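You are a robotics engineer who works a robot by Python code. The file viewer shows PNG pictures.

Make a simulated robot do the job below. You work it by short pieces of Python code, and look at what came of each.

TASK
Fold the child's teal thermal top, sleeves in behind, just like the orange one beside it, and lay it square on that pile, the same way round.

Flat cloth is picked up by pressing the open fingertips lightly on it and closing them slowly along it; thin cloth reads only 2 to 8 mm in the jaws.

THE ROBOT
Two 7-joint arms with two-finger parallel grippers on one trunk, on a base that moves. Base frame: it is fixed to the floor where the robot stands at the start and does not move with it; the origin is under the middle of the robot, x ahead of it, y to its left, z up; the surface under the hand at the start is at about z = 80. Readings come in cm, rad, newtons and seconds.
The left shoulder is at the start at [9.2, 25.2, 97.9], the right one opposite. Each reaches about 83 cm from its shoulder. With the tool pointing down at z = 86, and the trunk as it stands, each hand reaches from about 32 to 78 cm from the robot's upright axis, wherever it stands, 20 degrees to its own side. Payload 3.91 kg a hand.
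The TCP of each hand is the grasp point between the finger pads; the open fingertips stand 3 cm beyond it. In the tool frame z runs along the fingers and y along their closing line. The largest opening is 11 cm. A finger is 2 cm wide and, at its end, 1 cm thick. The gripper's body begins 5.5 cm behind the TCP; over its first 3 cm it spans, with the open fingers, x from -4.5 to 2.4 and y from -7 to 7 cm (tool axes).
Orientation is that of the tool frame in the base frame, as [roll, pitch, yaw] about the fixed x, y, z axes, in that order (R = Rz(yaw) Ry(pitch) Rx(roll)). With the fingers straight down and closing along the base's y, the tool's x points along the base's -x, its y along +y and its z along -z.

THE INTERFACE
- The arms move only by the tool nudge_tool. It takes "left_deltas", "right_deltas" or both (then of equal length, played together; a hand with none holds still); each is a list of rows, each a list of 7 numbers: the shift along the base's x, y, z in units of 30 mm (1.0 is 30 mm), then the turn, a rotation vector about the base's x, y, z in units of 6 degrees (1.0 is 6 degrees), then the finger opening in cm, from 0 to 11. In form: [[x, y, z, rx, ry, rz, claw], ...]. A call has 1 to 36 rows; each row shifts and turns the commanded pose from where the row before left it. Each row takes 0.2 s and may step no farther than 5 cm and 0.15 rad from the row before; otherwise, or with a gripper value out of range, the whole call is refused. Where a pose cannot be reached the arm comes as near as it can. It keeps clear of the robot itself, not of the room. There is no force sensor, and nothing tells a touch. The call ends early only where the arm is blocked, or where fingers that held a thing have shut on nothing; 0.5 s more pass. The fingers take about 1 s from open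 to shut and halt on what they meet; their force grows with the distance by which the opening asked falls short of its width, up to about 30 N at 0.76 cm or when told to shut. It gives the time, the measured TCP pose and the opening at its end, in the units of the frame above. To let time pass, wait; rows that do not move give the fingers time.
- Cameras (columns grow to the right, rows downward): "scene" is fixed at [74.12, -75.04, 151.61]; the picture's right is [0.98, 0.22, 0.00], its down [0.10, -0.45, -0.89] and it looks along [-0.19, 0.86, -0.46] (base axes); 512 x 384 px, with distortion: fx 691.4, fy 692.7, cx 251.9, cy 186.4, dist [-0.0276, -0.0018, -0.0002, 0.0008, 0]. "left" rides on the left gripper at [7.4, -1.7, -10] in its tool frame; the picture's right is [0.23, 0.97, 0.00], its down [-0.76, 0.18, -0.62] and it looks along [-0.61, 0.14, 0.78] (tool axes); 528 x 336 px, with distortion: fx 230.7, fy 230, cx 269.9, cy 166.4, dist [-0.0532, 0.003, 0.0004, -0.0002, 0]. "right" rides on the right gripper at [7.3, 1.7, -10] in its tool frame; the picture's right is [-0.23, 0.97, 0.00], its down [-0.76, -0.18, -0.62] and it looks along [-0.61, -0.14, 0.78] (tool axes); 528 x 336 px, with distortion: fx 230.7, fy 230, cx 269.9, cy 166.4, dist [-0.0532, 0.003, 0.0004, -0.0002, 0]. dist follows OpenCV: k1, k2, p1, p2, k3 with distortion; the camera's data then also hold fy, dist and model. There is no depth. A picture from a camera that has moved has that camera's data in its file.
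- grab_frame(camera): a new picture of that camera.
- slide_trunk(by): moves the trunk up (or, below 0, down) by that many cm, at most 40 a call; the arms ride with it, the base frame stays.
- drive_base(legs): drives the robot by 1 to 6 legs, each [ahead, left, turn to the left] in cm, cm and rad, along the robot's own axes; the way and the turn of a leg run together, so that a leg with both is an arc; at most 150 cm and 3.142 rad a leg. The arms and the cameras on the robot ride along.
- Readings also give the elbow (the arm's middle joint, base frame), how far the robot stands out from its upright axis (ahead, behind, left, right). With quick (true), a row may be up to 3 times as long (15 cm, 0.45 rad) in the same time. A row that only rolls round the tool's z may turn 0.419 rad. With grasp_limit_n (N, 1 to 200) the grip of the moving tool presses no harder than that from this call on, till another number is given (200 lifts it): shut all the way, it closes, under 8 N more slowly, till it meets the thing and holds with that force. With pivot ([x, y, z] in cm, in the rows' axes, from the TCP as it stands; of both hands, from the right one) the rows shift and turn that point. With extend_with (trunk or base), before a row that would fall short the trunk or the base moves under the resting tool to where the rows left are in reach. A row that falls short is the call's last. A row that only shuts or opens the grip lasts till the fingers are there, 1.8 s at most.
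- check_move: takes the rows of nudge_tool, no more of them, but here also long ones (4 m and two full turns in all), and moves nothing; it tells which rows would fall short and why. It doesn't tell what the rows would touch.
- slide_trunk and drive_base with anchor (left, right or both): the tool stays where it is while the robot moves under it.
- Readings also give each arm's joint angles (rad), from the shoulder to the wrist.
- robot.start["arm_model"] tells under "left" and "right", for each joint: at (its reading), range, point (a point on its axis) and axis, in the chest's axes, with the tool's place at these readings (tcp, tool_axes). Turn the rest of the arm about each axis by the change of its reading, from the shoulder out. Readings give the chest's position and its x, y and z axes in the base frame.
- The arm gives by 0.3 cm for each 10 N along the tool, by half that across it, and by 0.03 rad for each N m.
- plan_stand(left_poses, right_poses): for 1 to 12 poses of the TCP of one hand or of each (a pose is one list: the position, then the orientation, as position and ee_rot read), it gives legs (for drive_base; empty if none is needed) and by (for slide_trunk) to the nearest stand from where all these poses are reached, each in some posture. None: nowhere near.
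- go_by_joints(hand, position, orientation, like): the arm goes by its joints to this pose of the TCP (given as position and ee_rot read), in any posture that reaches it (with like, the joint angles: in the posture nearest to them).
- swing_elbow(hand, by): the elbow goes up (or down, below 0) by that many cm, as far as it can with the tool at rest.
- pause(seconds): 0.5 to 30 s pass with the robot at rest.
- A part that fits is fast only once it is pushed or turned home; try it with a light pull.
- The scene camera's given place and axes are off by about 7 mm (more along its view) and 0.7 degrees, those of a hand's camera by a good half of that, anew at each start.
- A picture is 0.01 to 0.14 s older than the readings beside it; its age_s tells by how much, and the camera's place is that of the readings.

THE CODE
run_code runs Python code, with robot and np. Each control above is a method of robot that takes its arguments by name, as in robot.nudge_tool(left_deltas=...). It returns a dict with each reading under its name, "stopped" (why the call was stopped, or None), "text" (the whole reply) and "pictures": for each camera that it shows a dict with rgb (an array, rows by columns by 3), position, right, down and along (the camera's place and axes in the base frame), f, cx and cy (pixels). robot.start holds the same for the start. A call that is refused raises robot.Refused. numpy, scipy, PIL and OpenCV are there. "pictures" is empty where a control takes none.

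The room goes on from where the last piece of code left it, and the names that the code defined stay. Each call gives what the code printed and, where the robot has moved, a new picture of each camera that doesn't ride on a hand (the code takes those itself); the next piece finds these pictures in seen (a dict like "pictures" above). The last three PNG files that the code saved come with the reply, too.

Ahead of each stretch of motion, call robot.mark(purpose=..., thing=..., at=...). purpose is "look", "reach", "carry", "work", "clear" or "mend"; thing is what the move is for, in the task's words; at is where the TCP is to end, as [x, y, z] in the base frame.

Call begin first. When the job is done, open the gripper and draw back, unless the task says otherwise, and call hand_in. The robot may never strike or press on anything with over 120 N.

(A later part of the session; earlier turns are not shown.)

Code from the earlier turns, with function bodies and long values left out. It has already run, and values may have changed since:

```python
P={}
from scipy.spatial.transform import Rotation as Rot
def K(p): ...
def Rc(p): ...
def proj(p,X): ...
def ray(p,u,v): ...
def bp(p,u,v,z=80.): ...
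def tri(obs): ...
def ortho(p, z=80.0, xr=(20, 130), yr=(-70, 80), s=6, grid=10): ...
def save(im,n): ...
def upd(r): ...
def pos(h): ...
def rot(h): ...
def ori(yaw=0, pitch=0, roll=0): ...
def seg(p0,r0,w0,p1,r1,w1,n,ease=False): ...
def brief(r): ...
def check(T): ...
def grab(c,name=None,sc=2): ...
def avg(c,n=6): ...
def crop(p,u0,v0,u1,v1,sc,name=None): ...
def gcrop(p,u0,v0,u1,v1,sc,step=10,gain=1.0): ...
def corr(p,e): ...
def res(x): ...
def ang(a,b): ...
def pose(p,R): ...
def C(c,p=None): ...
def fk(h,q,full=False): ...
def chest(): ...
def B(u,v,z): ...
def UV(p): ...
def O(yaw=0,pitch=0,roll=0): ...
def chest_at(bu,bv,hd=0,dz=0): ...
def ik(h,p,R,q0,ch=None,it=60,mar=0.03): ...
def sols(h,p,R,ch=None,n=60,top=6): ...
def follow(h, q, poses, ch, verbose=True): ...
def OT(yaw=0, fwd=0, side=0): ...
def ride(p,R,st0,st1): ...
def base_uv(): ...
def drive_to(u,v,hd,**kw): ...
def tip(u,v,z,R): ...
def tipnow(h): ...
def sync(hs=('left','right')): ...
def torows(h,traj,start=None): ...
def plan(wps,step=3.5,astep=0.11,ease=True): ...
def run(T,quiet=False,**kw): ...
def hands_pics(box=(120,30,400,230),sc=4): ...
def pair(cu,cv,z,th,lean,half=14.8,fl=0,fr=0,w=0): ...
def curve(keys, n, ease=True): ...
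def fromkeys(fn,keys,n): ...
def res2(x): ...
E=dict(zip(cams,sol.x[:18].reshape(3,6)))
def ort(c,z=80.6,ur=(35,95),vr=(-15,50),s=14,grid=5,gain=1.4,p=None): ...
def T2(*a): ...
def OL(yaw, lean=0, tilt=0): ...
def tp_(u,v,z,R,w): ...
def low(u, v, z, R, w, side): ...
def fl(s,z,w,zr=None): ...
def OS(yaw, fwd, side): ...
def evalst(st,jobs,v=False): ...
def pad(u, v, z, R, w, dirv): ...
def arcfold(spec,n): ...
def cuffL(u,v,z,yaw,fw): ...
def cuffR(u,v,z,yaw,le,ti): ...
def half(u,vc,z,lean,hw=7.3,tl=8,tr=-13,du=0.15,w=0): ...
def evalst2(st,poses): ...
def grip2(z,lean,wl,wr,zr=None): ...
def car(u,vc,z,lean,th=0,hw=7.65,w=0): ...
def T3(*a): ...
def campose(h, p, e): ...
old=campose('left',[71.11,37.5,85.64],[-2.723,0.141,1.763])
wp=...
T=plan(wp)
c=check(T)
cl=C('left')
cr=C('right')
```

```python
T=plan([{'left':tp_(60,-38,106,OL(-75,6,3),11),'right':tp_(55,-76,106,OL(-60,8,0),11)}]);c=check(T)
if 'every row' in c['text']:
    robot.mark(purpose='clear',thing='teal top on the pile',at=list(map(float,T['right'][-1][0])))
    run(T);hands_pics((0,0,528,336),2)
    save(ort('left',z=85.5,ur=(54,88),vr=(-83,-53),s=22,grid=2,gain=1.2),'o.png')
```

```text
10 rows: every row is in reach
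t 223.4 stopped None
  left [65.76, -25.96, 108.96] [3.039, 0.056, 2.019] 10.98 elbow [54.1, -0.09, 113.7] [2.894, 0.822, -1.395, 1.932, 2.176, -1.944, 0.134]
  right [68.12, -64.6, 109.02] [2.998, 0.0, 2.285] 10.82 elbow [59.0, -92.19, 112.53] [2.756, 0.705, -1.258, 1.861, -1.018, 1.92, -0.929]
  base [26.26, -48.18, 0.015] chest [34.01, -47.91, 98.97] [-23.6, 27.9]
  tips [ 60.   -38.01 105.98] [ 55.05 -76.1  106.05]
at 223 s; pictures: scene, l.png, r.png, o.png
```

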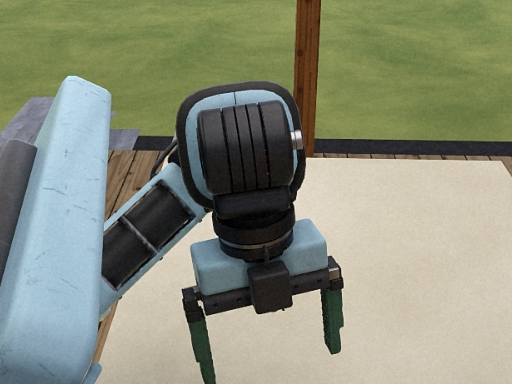

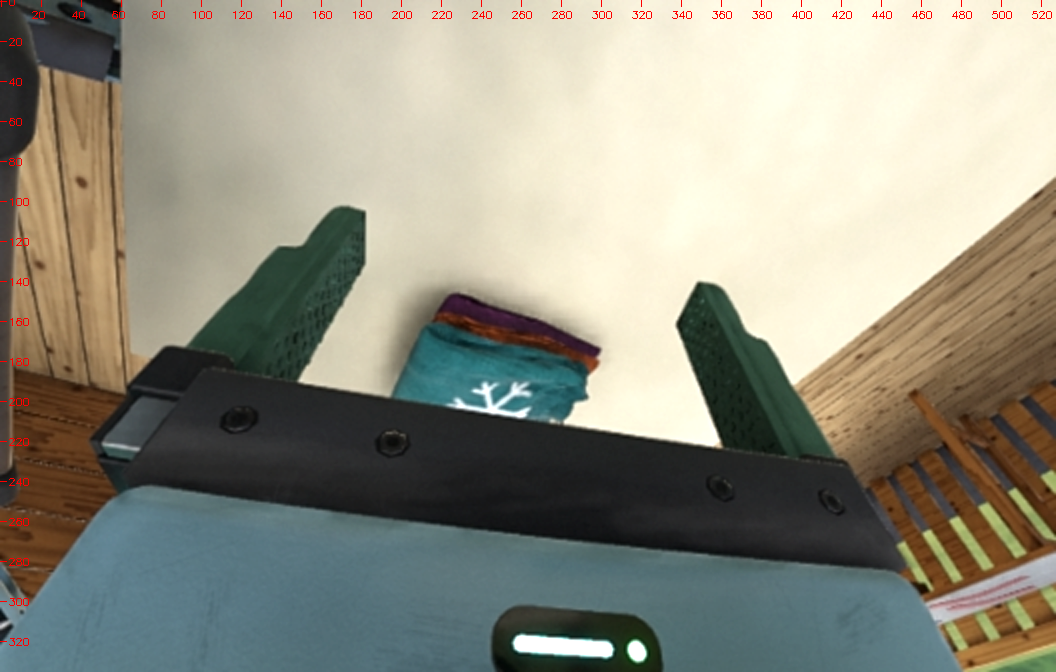

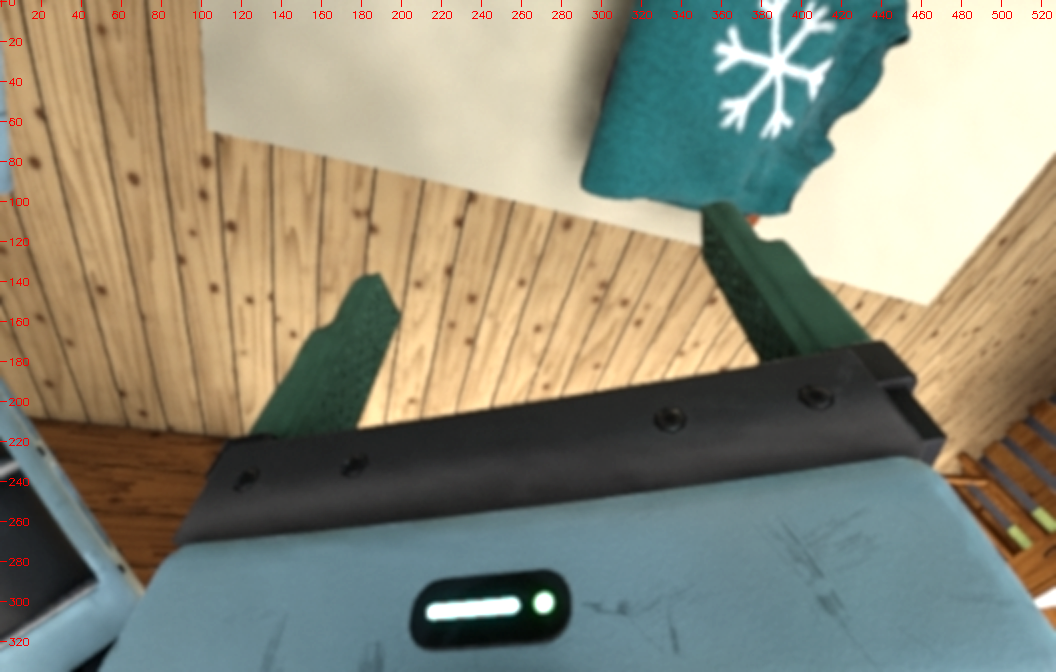

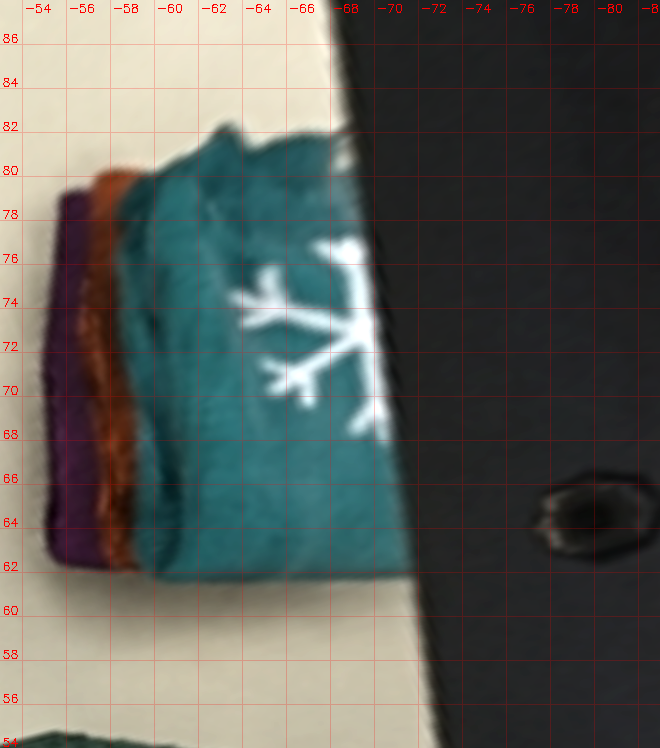

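Request:
hand_in()

```text
Handed in.
```

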